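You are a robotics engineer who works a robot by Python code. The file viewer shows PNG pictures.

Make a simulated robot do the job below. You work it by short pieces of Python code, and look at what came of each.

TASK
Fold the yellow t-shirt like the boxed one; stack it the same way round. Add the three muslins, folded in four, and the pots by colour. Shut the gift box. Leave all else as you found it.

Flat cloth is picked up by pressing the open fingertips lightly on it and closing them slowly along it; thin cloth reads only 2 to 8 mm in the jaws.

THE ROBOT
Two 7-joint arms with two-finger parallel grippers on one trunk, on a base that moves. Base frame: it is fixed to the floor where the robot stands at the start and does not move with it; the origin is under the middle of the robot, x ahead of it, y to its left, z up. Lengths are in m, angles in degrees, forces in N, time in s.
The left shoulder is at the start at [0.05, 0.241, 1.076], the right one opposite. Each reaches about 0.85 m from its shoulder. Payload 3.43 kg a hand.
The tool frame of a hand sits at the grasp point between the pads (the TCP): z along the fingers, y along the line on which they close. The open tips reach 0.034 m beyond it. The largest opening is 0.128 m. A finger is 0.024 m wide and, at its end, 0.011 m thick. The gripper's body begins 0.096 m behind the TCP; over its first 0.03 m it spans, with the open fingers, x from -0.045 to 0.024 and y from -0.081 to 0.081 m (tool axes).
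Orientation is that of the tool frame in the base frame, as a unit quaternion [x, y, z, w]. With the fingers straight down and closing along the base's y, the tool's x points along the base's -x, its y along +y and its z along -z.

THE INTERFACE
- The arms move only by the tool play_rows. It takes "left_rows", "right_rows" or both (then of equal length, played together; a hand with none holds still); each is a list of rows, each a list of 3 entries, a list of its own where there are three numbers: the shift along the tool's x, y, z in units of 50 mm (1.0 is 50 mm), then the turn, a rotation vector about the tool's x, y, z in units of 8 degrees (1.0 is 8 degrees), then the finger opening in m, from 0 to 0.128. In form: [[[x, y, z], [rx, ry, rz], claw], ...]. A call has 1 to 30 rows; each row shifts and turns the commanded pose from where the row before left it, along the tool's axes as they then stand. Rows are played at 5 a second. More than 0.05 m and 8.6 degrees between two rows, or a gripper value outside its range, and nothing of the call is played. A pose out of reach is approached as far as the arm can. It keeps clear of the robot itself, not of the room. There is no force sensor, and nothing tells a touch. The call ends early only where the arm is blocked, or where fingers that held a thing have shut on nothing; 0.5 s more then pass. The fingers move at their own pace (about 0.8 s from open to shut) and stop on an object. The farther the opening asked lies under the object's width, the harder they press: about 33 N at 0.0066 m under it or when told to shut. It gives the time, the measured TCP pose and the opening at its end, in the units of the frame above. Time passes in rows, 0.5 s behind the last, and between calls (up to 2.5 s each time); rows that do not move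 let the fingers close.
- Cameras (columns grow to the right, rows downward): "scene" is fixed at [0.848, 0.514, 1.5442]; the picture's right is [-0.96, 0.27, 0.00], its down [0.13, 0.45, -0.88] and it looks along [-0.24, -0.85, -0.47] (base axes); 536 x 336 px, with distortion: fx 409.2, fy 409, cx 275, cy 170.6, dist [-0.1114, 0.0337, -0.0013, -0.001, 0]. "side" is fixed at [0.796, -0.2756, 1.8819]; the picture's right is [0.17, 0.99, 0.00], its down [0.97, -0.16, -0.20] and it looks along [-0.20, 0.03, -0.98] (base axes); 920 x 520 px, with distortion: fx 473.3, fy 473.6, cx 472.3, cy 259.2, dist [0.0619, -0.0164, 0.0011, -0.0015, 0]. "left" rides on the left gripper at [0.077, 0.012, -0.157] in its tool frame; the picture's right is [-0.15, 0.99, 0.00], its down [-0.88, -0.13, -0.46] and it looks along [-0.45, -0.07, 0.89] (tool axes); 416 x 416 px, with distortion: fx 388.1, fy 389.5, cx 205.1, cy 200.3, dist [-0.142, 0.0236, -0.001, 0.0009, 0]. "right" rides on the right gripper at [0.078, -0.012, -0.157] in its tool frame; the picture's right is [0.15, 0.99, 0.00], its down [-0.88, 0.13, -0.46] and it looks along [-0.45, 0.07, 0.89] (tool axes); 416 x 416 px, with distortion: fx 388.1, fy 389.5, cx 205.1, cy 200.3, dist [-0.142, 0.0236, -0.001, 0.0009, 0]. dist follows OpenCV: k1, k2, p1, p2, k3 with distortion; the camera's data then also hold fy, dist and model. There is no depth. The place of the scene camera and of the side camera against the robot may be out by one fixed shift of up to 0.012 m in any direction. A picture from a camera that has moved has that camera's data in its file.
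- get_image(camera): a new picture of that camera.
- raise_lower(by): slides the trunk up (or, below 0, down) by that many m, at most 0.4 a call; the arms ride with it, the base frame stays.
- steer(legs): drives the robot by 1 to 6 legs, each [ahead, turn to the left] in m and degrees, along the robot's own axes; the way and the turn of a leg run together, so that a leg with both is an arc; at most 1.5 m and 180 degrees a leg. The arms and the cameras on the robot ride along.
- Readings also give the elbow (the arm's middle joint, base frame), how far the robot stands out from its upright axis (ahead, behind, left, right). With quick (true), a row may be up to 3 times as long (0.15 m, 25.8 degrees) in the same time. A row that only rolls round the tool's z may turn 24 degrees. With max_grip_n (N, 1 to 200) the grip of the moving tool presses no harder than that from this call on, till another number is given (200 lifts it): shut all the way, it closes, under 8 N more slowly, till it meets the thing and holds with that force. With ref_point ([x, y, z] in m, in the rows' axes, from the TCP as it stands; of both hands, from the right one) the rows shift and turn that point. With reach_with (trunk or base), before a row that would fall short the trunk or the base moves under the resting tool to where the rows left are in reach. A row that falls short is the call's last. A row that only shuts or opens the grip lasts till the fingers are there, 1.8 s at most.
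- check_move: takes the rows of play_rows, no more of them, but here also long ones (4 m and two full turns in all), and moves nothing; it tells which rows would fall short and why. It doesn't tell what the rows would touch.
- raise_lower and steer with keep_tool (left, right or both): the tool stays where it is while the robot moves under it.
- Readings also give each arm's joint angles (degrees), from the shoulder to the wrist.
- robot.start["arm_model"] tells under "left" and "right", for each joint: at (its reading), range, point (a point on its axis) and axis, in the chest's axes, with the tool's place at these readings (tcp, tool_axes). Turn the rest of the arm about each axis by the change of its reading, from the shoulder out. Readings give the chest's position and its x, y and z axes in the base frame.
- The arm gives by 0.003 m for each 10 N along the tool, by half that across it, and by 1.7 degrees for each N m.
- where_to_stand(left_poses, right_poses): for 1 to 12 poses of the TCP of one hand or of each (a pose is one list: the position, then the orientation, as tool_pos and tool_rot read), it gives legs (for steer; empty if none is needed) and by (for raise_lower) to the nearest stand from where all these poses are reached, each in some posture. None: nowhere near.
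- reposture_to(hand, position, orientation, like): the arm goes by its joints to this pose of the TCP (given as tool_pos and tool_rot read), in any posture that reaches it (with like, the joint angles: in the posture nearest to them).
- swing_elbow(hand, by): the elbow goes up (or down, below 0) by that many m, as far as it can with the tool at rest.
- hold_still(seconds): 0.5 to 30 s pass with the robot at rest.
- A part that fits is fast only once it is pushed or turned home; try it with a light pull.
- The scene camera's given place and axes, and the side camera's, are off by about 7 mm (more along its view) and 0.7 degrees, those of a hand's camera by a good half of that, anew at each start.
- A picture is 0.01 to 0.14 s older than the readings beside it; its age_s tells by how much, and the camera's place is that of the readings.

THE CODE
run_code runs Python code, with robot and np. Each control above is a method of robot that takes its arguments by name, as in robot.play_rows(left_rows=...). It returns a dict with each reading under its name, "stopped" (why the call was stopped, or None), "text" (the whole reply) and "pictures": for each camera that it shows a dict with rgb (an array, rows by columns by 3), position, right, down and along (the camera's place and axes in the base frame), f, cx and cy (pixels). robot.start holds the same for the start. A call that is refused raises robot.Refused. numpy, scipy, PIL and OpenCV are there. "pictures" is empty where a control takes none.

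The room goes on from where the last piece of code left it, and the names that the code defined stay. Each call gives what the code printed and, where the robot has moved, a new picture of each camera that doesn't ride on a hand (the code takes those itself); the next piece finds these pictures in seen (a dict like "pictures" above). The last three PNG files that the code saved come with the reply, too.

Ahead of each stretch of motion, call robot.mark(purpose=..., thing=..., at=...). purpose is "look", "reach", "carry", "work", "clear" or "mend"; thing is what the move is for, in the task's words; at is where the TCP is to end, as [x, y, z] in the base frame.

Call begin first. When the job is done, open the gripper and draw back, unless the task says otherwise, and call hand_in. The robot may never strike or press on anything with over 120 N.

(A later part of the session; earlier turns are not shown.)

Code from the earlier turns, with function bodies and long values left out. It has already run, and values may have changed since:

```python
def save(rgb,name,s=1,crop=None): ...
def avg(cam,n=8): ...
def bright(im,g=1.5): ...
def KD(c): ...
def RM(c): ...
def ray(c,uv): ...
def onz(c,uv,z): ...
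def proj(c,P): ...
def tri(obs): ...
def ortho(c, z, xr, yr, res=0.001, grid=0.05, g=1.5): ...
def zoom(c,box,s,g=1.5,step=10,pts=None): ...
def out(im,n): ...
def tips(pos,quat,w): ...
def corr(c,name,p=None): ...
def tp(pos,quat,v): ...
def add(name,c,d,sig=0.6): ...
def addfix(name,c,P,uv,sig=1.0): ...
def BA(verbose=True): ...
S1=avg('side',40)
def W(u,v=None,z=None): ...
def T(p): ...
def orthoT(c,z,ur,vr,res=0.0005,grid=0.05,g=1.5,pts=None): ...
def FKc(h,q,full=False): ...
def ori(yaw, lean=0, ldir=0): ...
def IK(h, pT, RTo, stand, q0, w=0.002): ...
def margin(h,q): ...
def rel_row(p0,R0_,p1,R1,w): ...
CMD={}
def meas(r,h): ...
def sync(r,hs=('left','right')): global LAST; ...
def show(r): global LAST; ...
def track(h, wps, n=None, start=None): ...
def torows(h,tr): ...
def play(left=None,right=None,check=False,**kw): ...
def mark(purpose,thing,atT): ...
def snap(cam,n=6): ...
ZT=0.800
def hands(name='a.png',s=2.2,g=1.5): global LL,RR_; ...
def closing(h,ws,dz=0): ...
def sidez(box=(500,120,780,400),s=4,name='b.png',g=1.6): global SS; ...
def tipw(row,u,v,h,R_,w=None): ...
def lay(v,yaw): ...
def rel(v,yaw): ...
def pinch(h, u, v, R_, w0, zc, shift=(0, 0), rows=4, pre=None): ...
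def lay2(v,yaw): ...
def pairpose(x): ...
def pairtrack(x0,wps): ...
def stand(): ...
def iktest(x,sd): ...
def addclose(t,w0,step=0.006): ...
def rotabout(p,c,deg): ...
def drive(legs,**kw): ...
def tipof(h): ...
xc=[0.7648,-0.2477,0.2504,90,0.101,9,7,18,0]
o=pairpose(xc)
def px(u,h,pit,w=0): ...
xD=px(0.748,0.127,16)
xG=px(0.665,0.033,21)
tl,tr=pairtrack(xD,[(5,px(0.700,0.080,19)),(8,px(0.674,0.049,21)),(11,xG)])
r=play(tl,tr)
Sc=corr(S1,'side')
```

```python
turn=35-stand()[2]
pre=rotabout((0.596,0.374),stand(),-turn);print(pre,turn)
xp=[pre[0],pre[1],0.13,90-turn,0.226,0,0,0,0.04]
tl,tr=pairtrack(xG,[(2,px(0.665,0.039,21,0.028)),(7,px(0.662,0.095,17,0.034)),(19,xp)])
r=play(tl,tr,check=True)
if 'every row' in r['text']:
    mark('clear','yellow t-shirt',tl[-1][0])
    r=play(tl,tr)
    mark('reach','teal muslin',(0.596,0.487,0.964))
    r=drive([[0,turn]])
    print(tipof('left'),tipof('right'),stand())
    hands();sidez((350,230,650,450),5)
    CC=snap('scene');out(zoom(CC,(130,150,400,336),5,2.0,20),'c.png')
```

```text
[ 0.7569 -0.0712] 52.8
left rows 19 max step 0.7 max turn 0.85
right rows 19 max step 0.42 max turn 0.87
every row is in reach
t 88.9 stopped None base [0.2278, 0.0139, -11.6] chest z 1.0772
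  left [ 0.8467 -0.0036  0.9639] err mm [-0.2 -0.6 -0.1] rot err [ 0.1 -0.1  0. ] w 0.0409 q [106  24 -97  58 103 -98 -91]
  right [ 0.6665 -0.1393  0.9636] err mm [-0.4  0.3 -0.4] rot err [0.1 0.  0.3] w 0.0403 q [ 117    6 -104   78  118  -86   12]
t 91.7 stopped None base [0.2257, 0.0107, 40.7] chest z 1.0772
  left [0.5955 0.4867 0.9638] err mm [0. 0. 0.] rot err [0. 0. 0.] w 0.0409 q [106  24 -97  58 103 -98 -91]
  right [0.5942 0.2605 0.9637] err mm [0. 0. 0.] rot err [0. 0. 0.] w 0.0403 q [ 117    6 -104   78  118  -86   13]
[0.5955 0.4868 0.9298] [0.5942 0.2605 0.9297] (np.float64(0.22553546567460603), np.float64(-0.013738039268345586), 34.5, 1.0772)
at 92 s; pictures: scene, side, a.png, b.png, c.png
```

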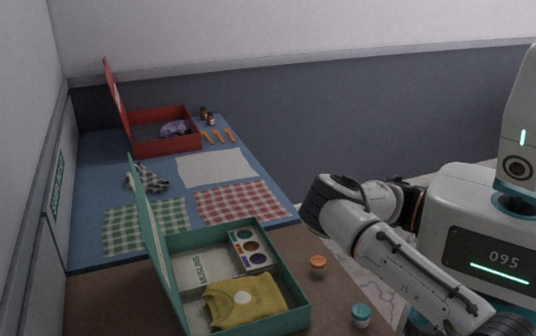

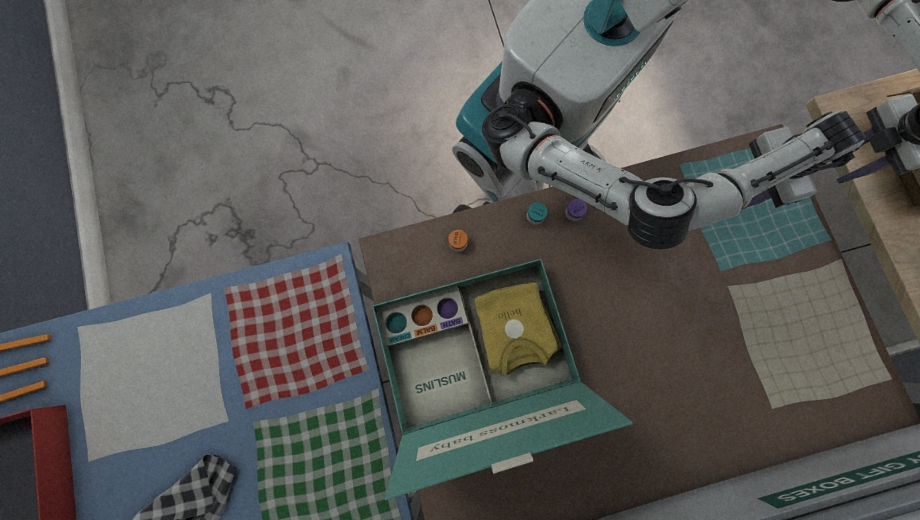

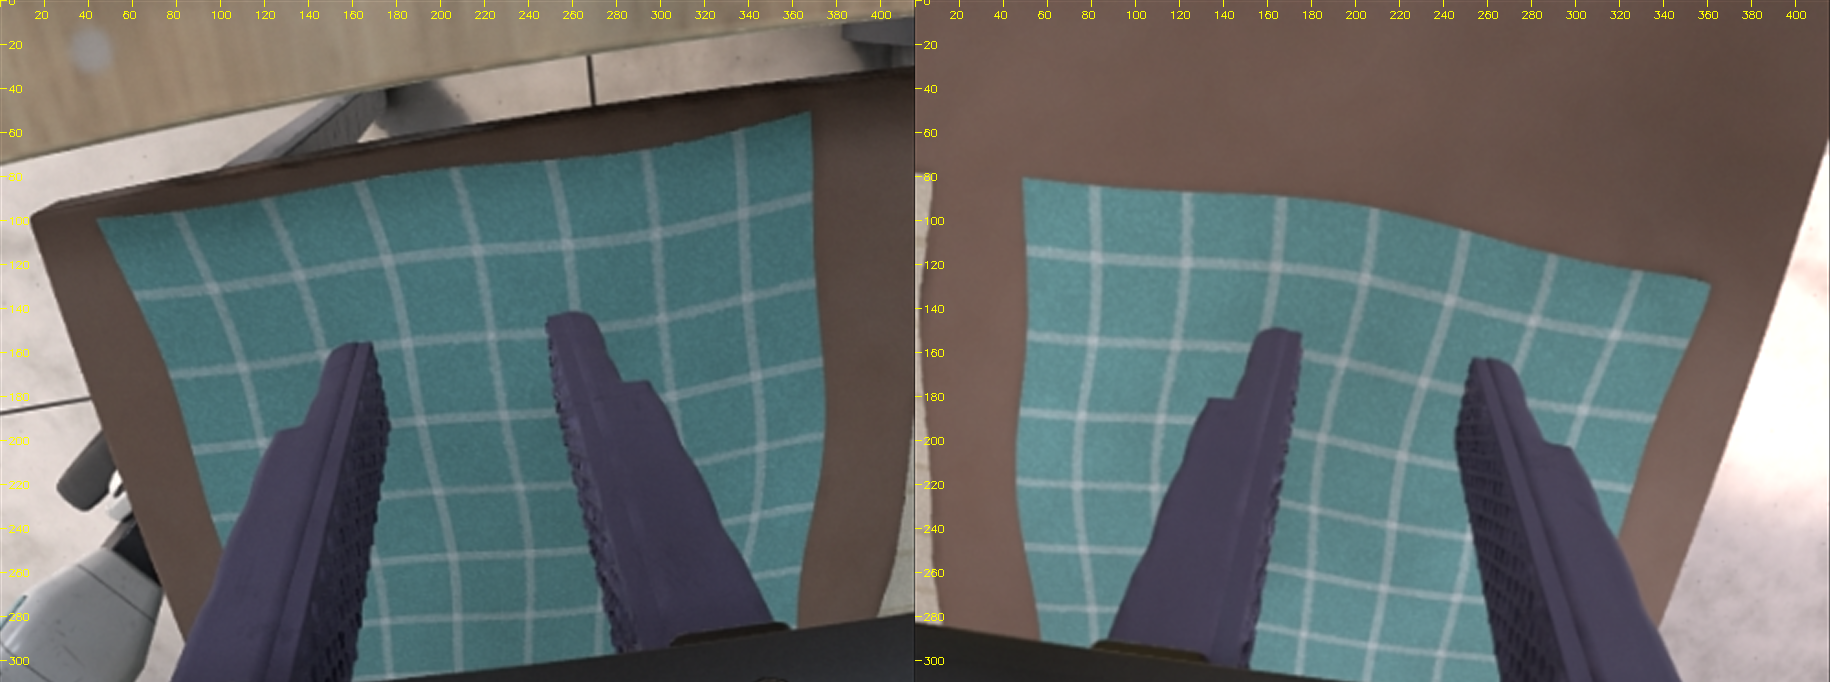

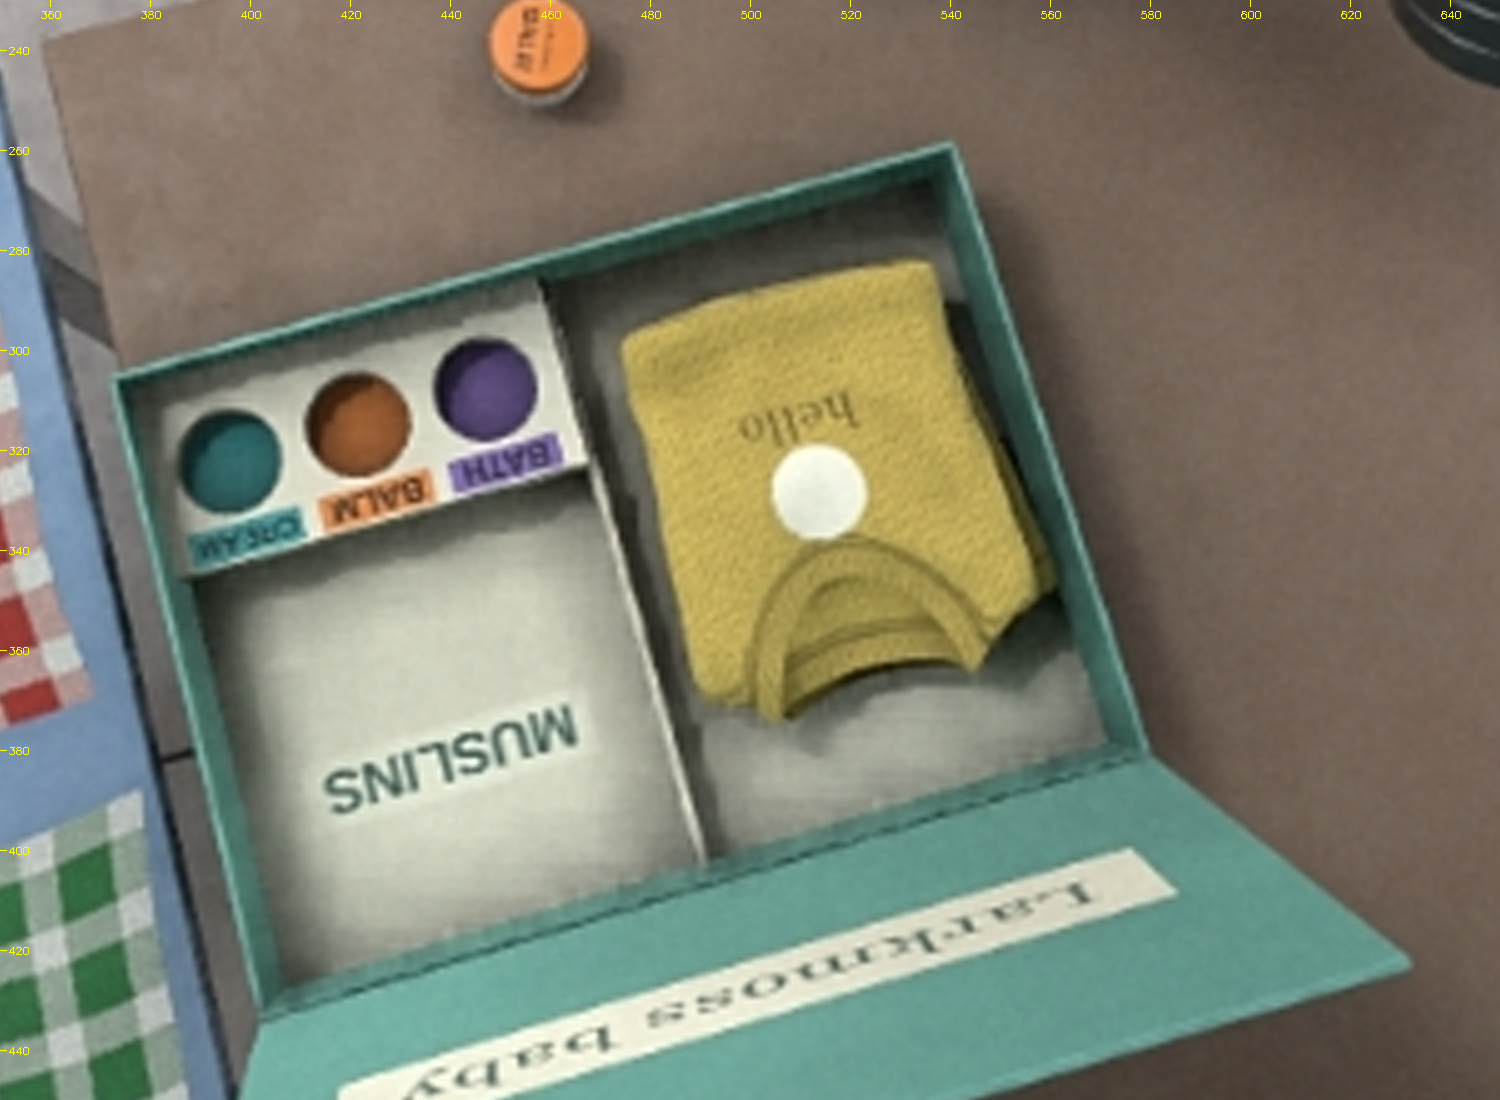

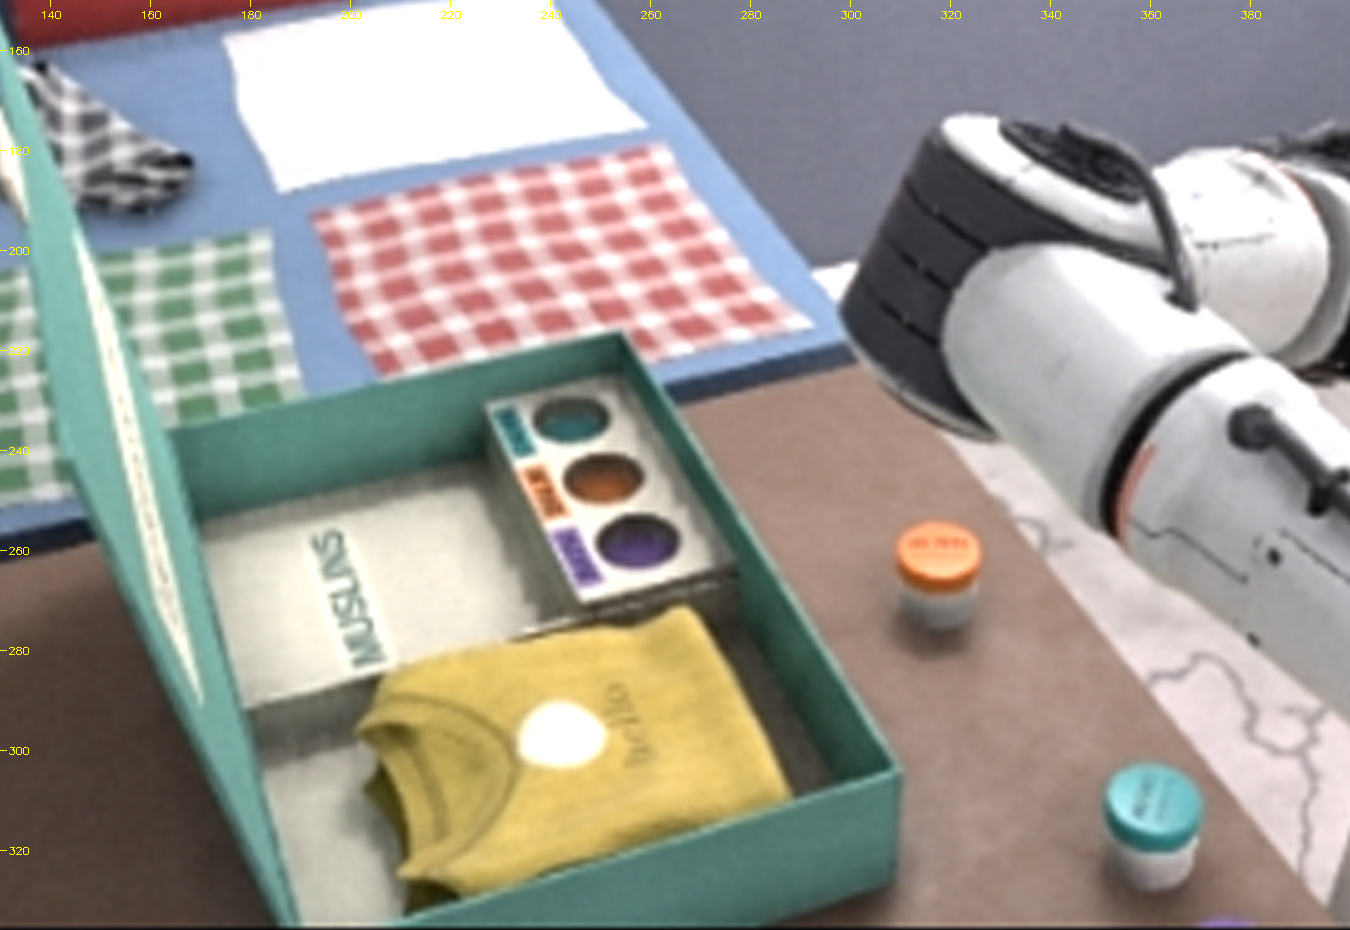

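```python
p,e=tri([(SS,(513.8,328.4)),(CC,(242,296.8))]);print('dot',T(p),e)
for uv in((841.4,130.6),(857.6,130.4),(889.8,197.6)):
    p,e=tri([(Sc,uv),(LL,(41,23))]);print('spot',T(p),e)
for uv in((44,99),(369,50)):print(T(onz(LL,uv,0.801)))
for uv in((49.5,80.5),(362,128.5)):print(T(onz(RR_,uv,0.801)))
out(np.hstack([orthoT(LL,0.801,(0.42,0.78),(0.2,0.6),0.0005),orthoT(RR_,0.801,(0.42,0.78),(0.2,0.6),0.0005)]),'a.png')
```

```text
dot [ 0.7331 -0.2538  0.8494] [array([0. , 0.1]), array([ 0.1, -0. ])]
spot [0.5046 0.5748 0.8766] [array([ 0. , -0.2]), array([ 0.7, -0. ])]
spot [0.5218 0.5729 0.9142] [array([ 0.1, -0.9]), array([ 3.8, -0.2])]
spot [0.6231 0.547  0.9889] [array([  8.7, -36.4]), array([228.3,  33.6])]
[0.4572 0.5187 0.801 ]
[0.7288 0.5178 0.801 ]
[0.7304 0.2479 0.801 ]
[0.4607 0.2502 0.801 ]
at 92 s; pictures: a.png
```

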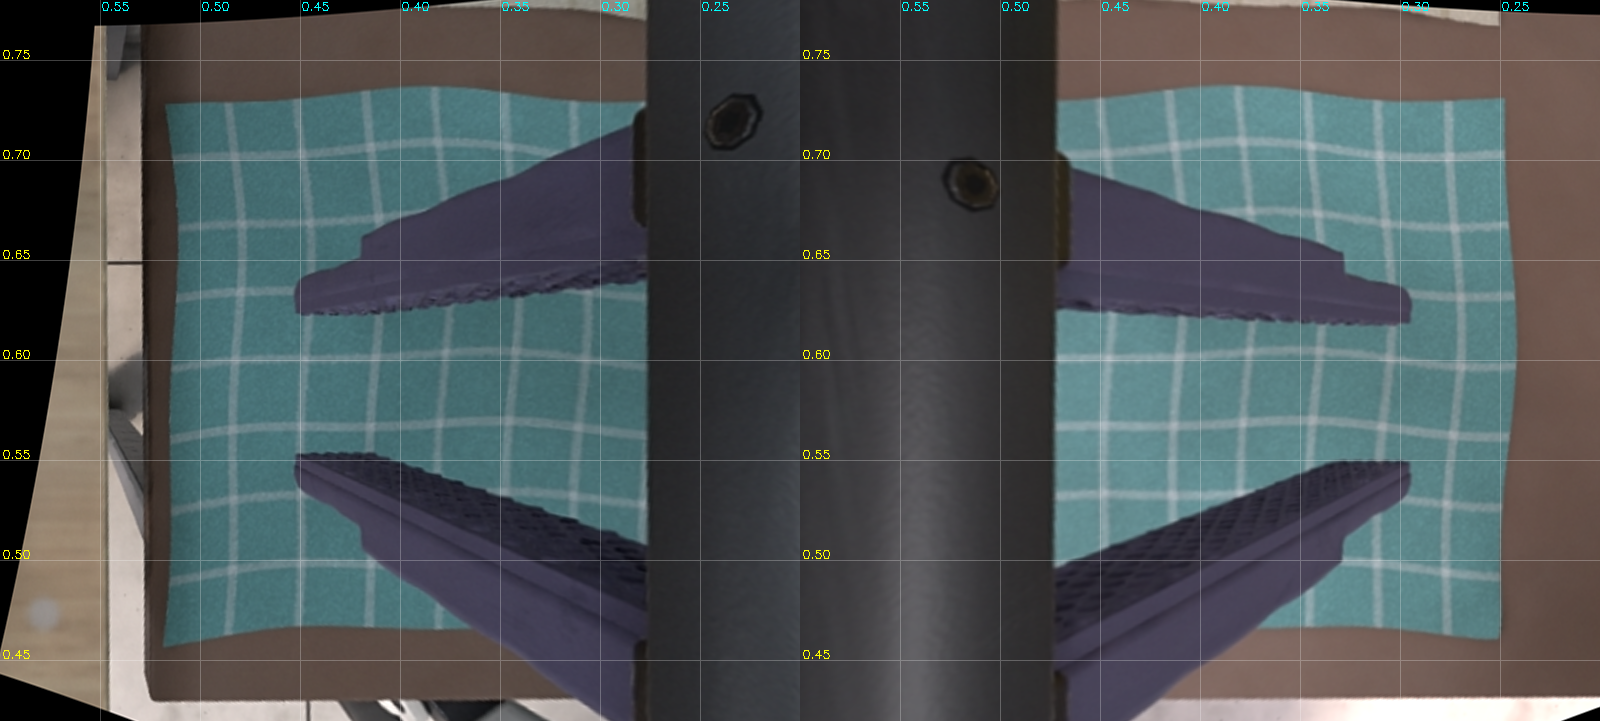

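```python
def curpair(w=None):
    a,b=tipof('left'),tipof('right');c=(a+b)/2;d=a-b
    return [c[0],c[1],c[2]-ZT,np.degrees(np.arctan2(d[1],d[0]))%360,np.hypot(d[0],d[1])]
x0=curpair()+[0,0,0,0.04];print(x0)
xg=[0.596,0.3775,-0.0015,90,0.223,0,0,0,0.04]
tl,tr=pairtrack(x0,[(5,[0.596,0.3775,0.012,90,0.223,0,0,0,0.04]),(8,xg)])
mark('reach','teal muslin',tl[-1][0])
r=play(addclose(tl,0.04,0.005),addclose(tr,0.04,0.005))
hands('c.png')
if min(r['left_gripper_width'],r['right_gripper_width'])>0.0008:
    xg[8]=0;xa=[0.665,0.34,0.14,90,0.223,0,0,10,0]
    tl,tr=pairtrack(xg,[(4,[0.615,0.372,0.065,90,0.223,0,0,4,0]),(10,xa)])
    mark('work','teal muslin',tl[-1][0])
    r=play(tl,tr)
    hands();sidez((620,80,920,380),4)
```

```text
[np.float64(0.5948351850207245), np.float64(0.37369194756538854), np.float64(0.1297500680263941), np.float64(89.68580026237692), np.float64(0.22628898956400656), 0, 0, 0, 0.04]
t 96.7 stopped None base [0.2257, 0.0107, 40.7] chest z 1.0764
  left [0.5964 0.4881 0.835 ] err mm [ 0.4 -0.9  2.5] rot err [ 0.2 -0.  -0. ] w 0.0018 q [  95   26 -101   63   98  -84  -89]
  right [0.5957 0.2664 0.8348] err mm [-0.3  0.4  2.3] rot err [-0.1  0.2 -0. ] w 0.0018 q [ 105    4 -111   81  109  -74   15]
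t 99.3 stopped None base [0.2257, 0.0107, 40.7] chest z 1.0782
  left [0.6594 0.4517 0.9739] err mm [0.3 0.2 0.4] rot err [-0.1  0.  -0.1] w 0.0018 q [105  19 -93  56 101 -89 -88]
  right [0.6593 0.2287 0.9739] err mm [0.2 0.2 0.4] rot err [0.  0.2 0.1] w 0.0018 q [ 120   12 -108   83  111  -86   10]
at 100 s; pictures: scene, side, c.png, a.png, b.png
```

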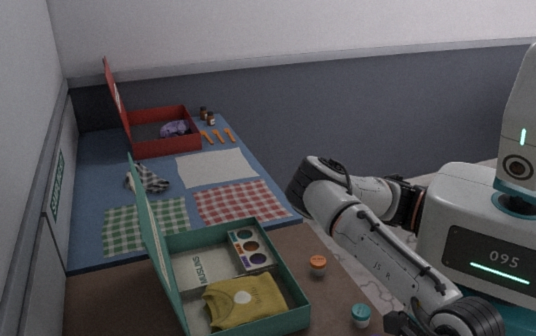

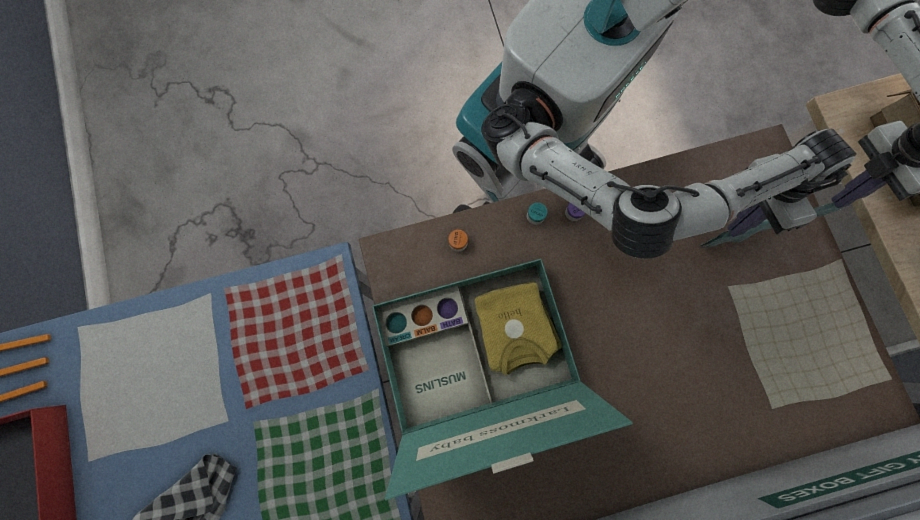

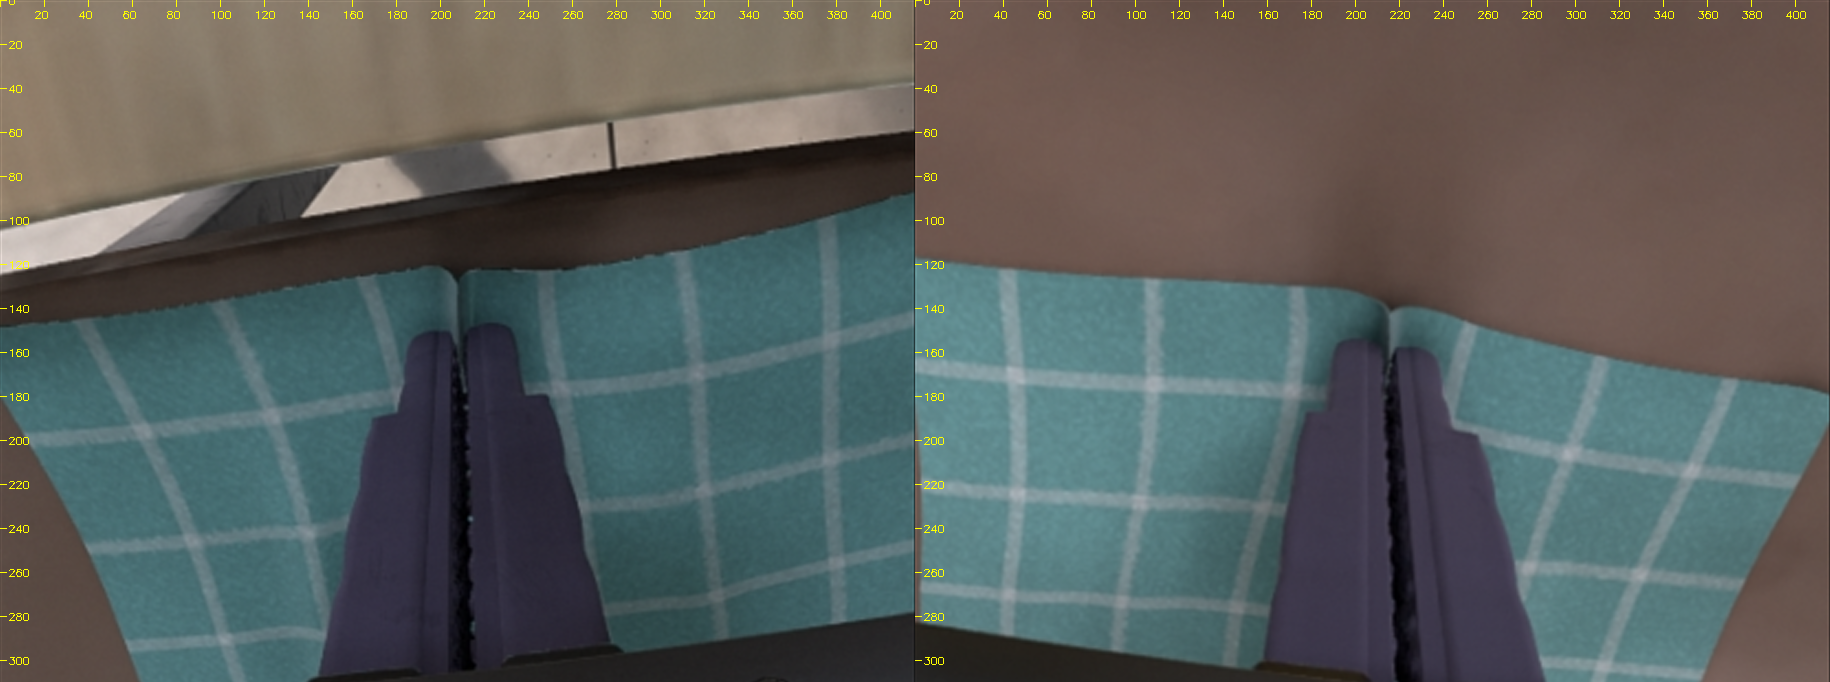

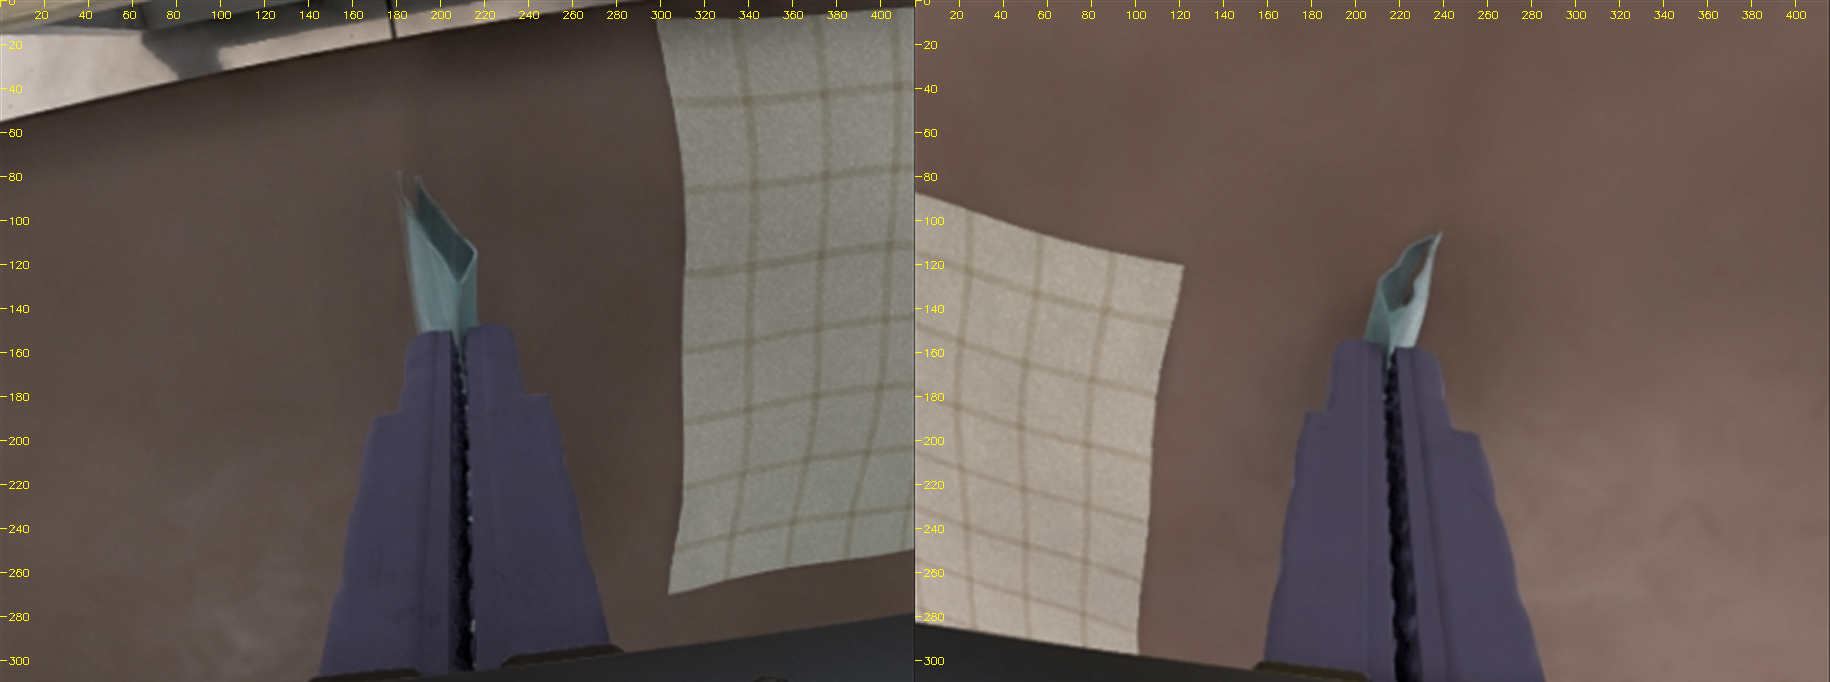

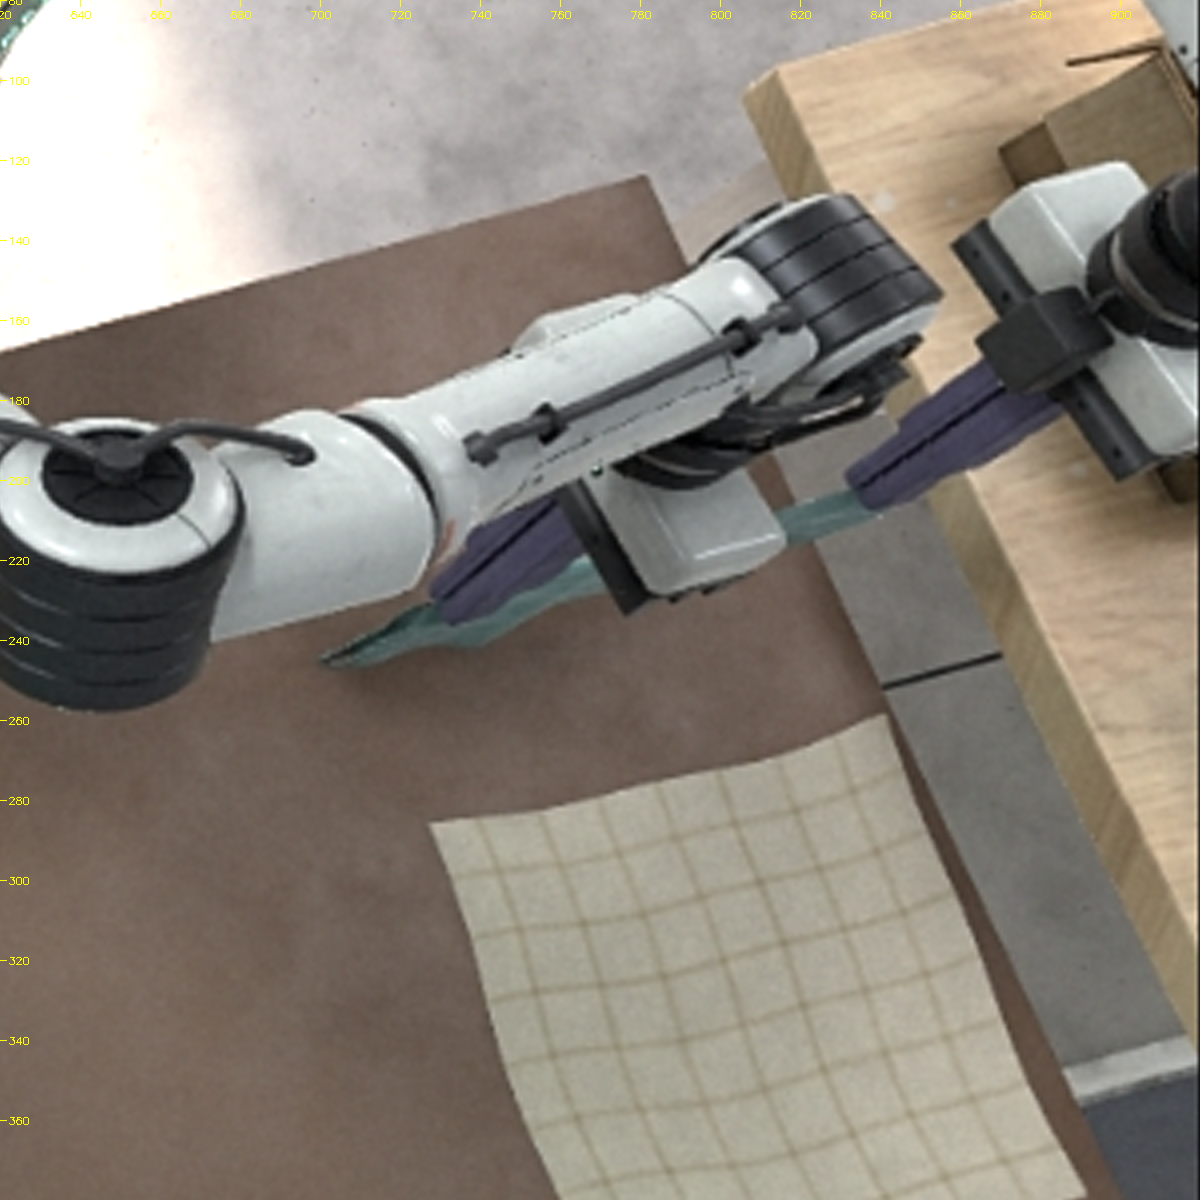

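```python
def pm(u,h,pit,w=0): return [u,0.34,h,90,0.223,0,0,pit,w]
xe=pm(0.543,0.008,16)
tl,tr=pairtrack(xa,[(3,pm(0.660,0.117,10)),(6,pm(0.625,0.098,12)),(9,pm(0.585,0.061,14)),(12,pm(0.556,0.022,16)),(14,xe)])
r=play(tl,tr,check=True)
if 'every row' in r['text']:
    mark('work','teal muslin',tl[-1][0])
    r=play(tl,tr)
    hands();sidez((620,80,920,380),4)
    out(np.hstack([orthoT(LL,0.802,(0.45,0.78),(0.15,0.55),0.0005),orthoT(RR_,0.802,(0.45,0.78),(0.15,0.55),0.0005)]),'c.png')
```

```text
left rows 14 max step 0.39 max turn 0.1
right rows 14 max step 0.39 max turn 0.1
every row is in reach
t 103.3 stopped None base [0.2257, 0.0107, 40.7] chest z 1.0773
  left [0.5333 0.451  0.8409] err mm [-0.3 -0.5  0.2] rot err [-0.3  0.1  0.1] w 0.0018 q [ 95  50 -99 102  88 -70 -72]
  right [0.5329 0.2285 0.8406] err mm [-0.7 -0.  -0.1] rot err [-0.1 -0.   0. ] w 0.0018 q [ 115   -3 -114  101   99  -72   43]
at 103 s; pictures: scene, side, a.png, b.png, c.png
```

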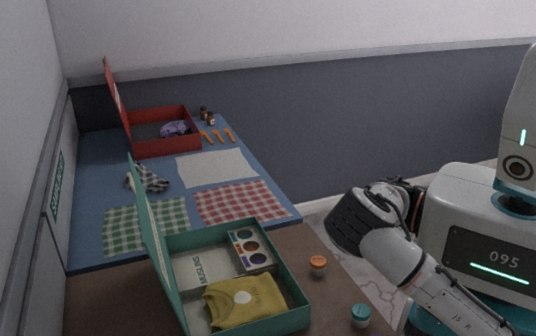

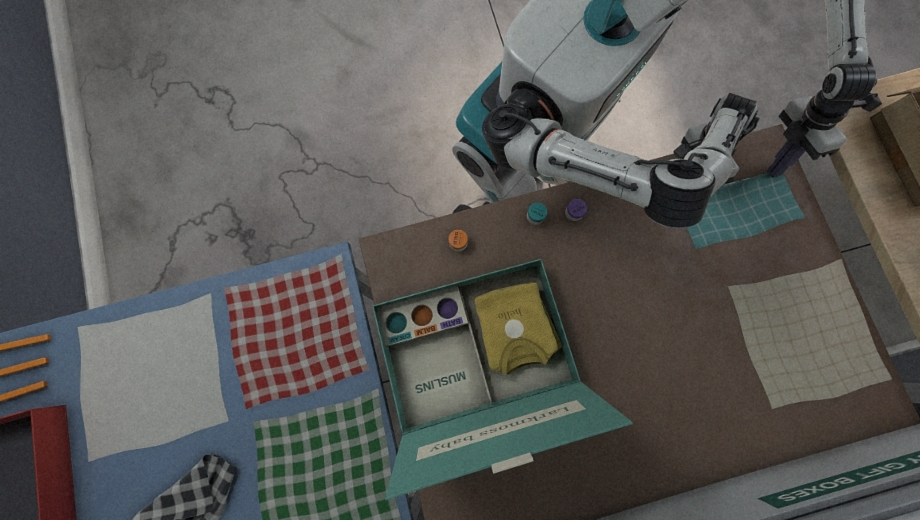

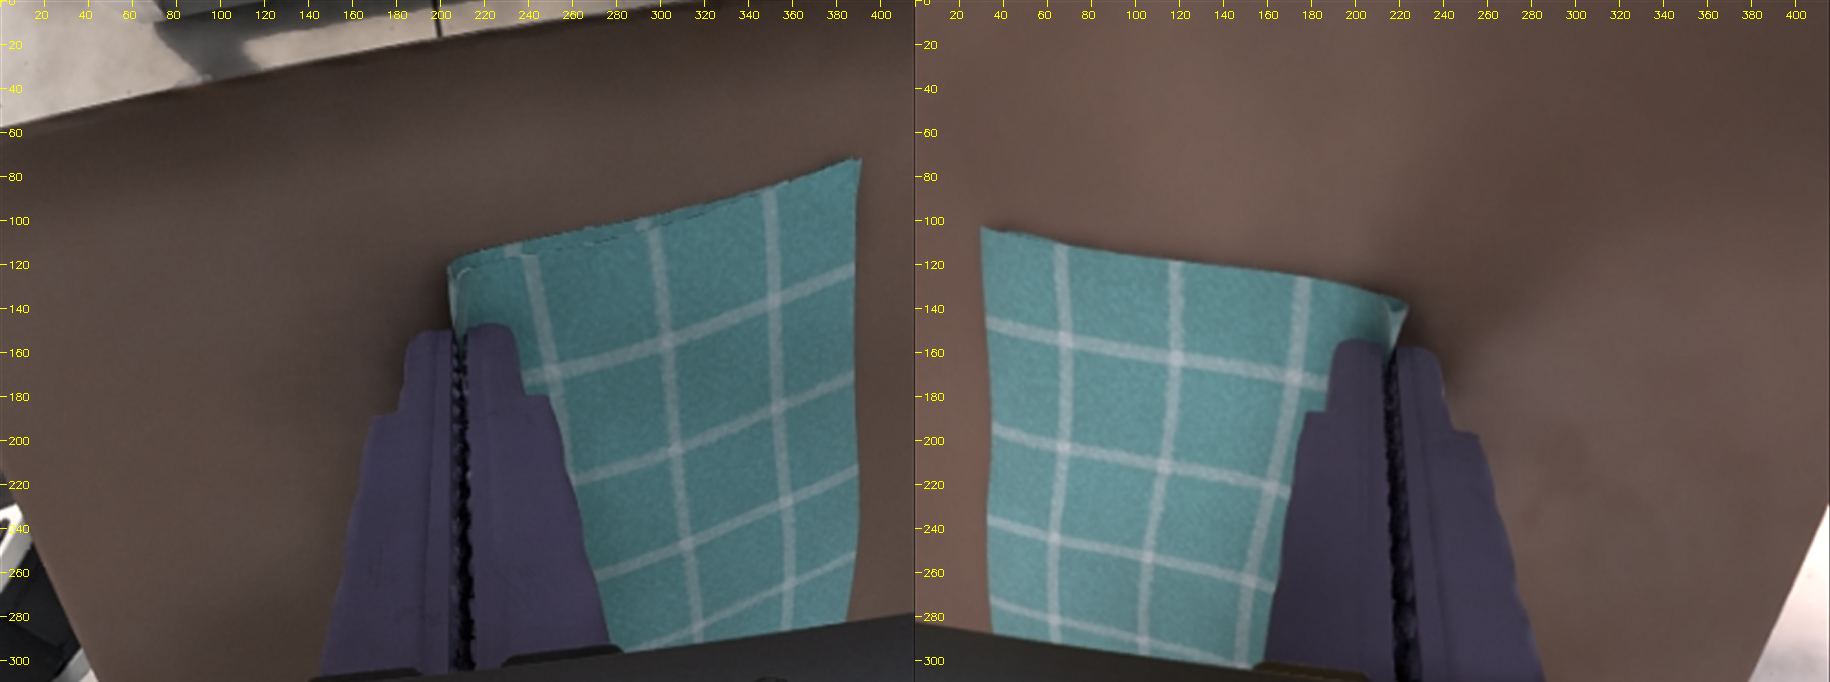

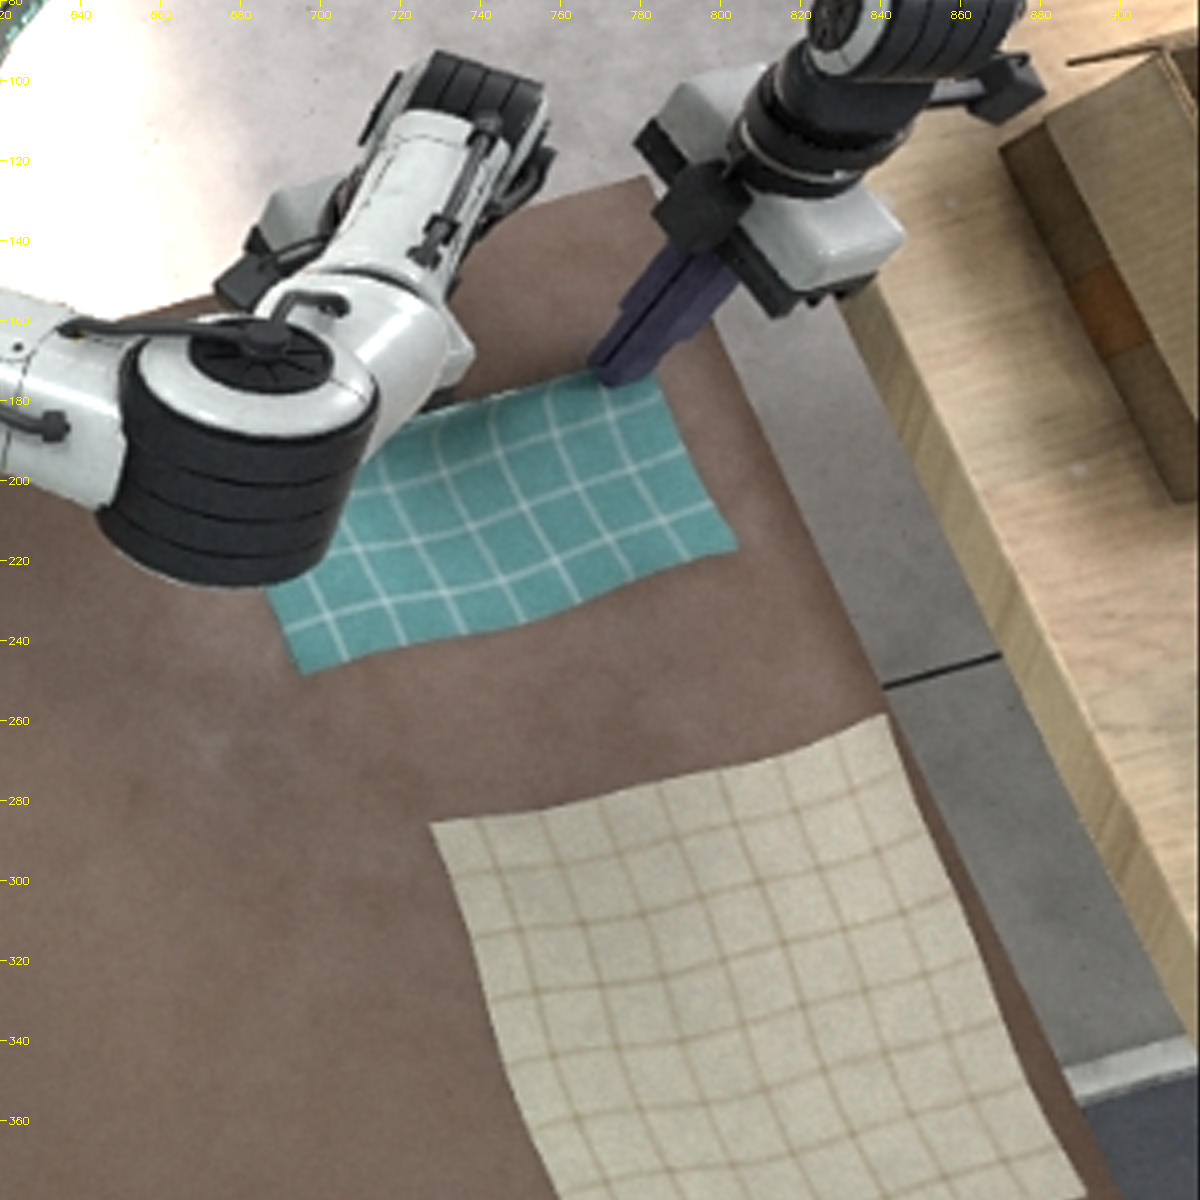

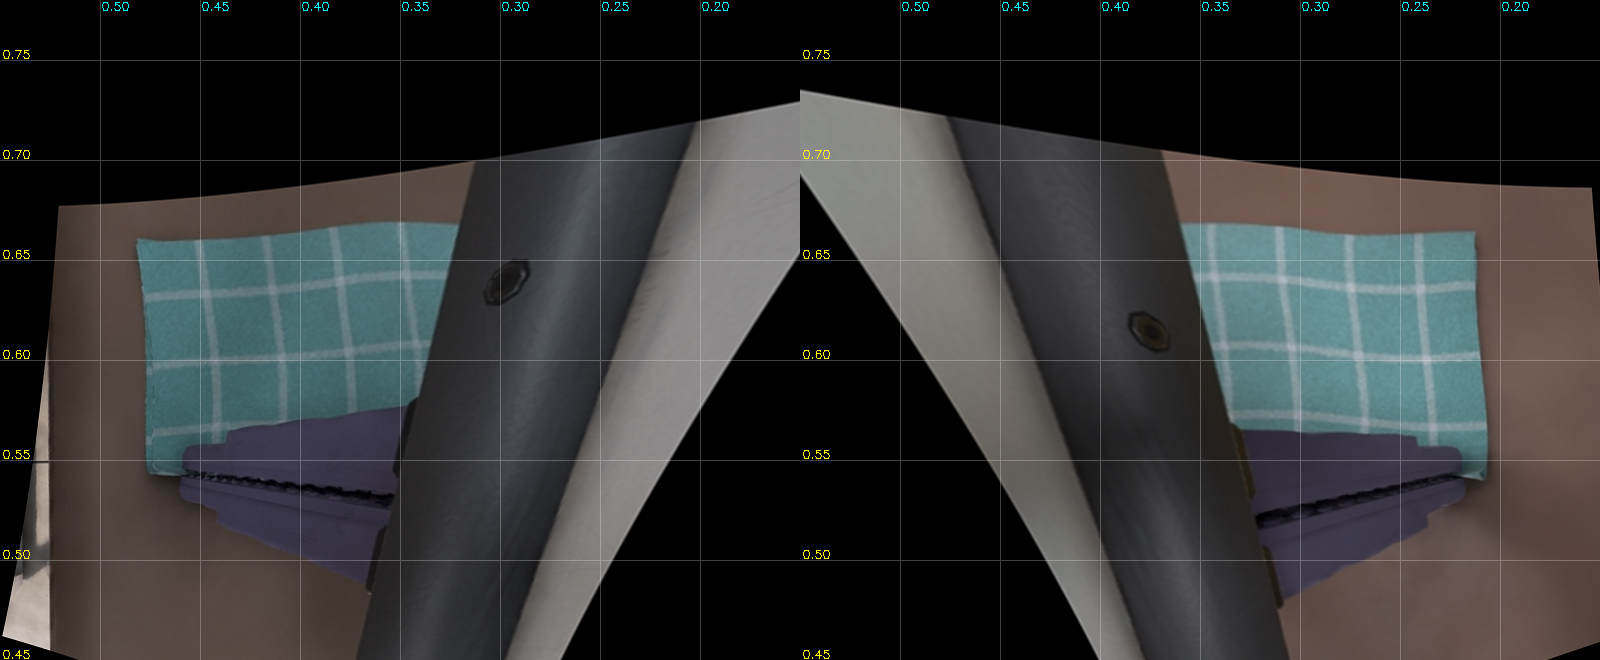

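```python
xh=[0.597,0.344,0.035,180,0.096,11,7,0,0.045]
tl,tr=pairtrack(xe,[(2,pm(0.542,0.012,16,0.03)),(5,[0.542,0.34,0.045,92,0.222,0,0,13,0.04]),(13,[0.572,0.342,0.06,137,0.17,6,4,5,0.045]),(21,xh)])
r=play(tl,tr,check=True)
if 'every row' in r['text']:
    mark('reach','teal muslin',tl[-1][0])
    r=play(tl,tr)
    hands()
    out(np.hstack([orthoT(LL,0.803,(0.45,0.78),(0.15,0.55),0.0005),orthoT(RR_,0.803,(0.45,0.78),(0.15,0.55),0.0005)]),'c.png')
```

```text
left rows 21 max step 0.29 max turn 0.9
right rows 21 max step 0.35 max turn 0.91
every row is in reach
t 107.9 stopped None base [0.2257, 0.0107, 40.7] chest z 1.0762
  left [0.5425 0.344  0.8688] err mm [0.  0.  0.4] rot err [-0.   0.1  0.2] w 0.0455 q [ 103   37 -101  108   92  -75   36]
  right [0.6488 0.3441 0.8691] err mm [-0.4  0.1  0.4] rot err [-0.1  0.  -0.1] w 0.0455 q [  96  -12  -98   34  108  -91 -101]
at 108 s; pictures: scene, side, a.png, c.png
```

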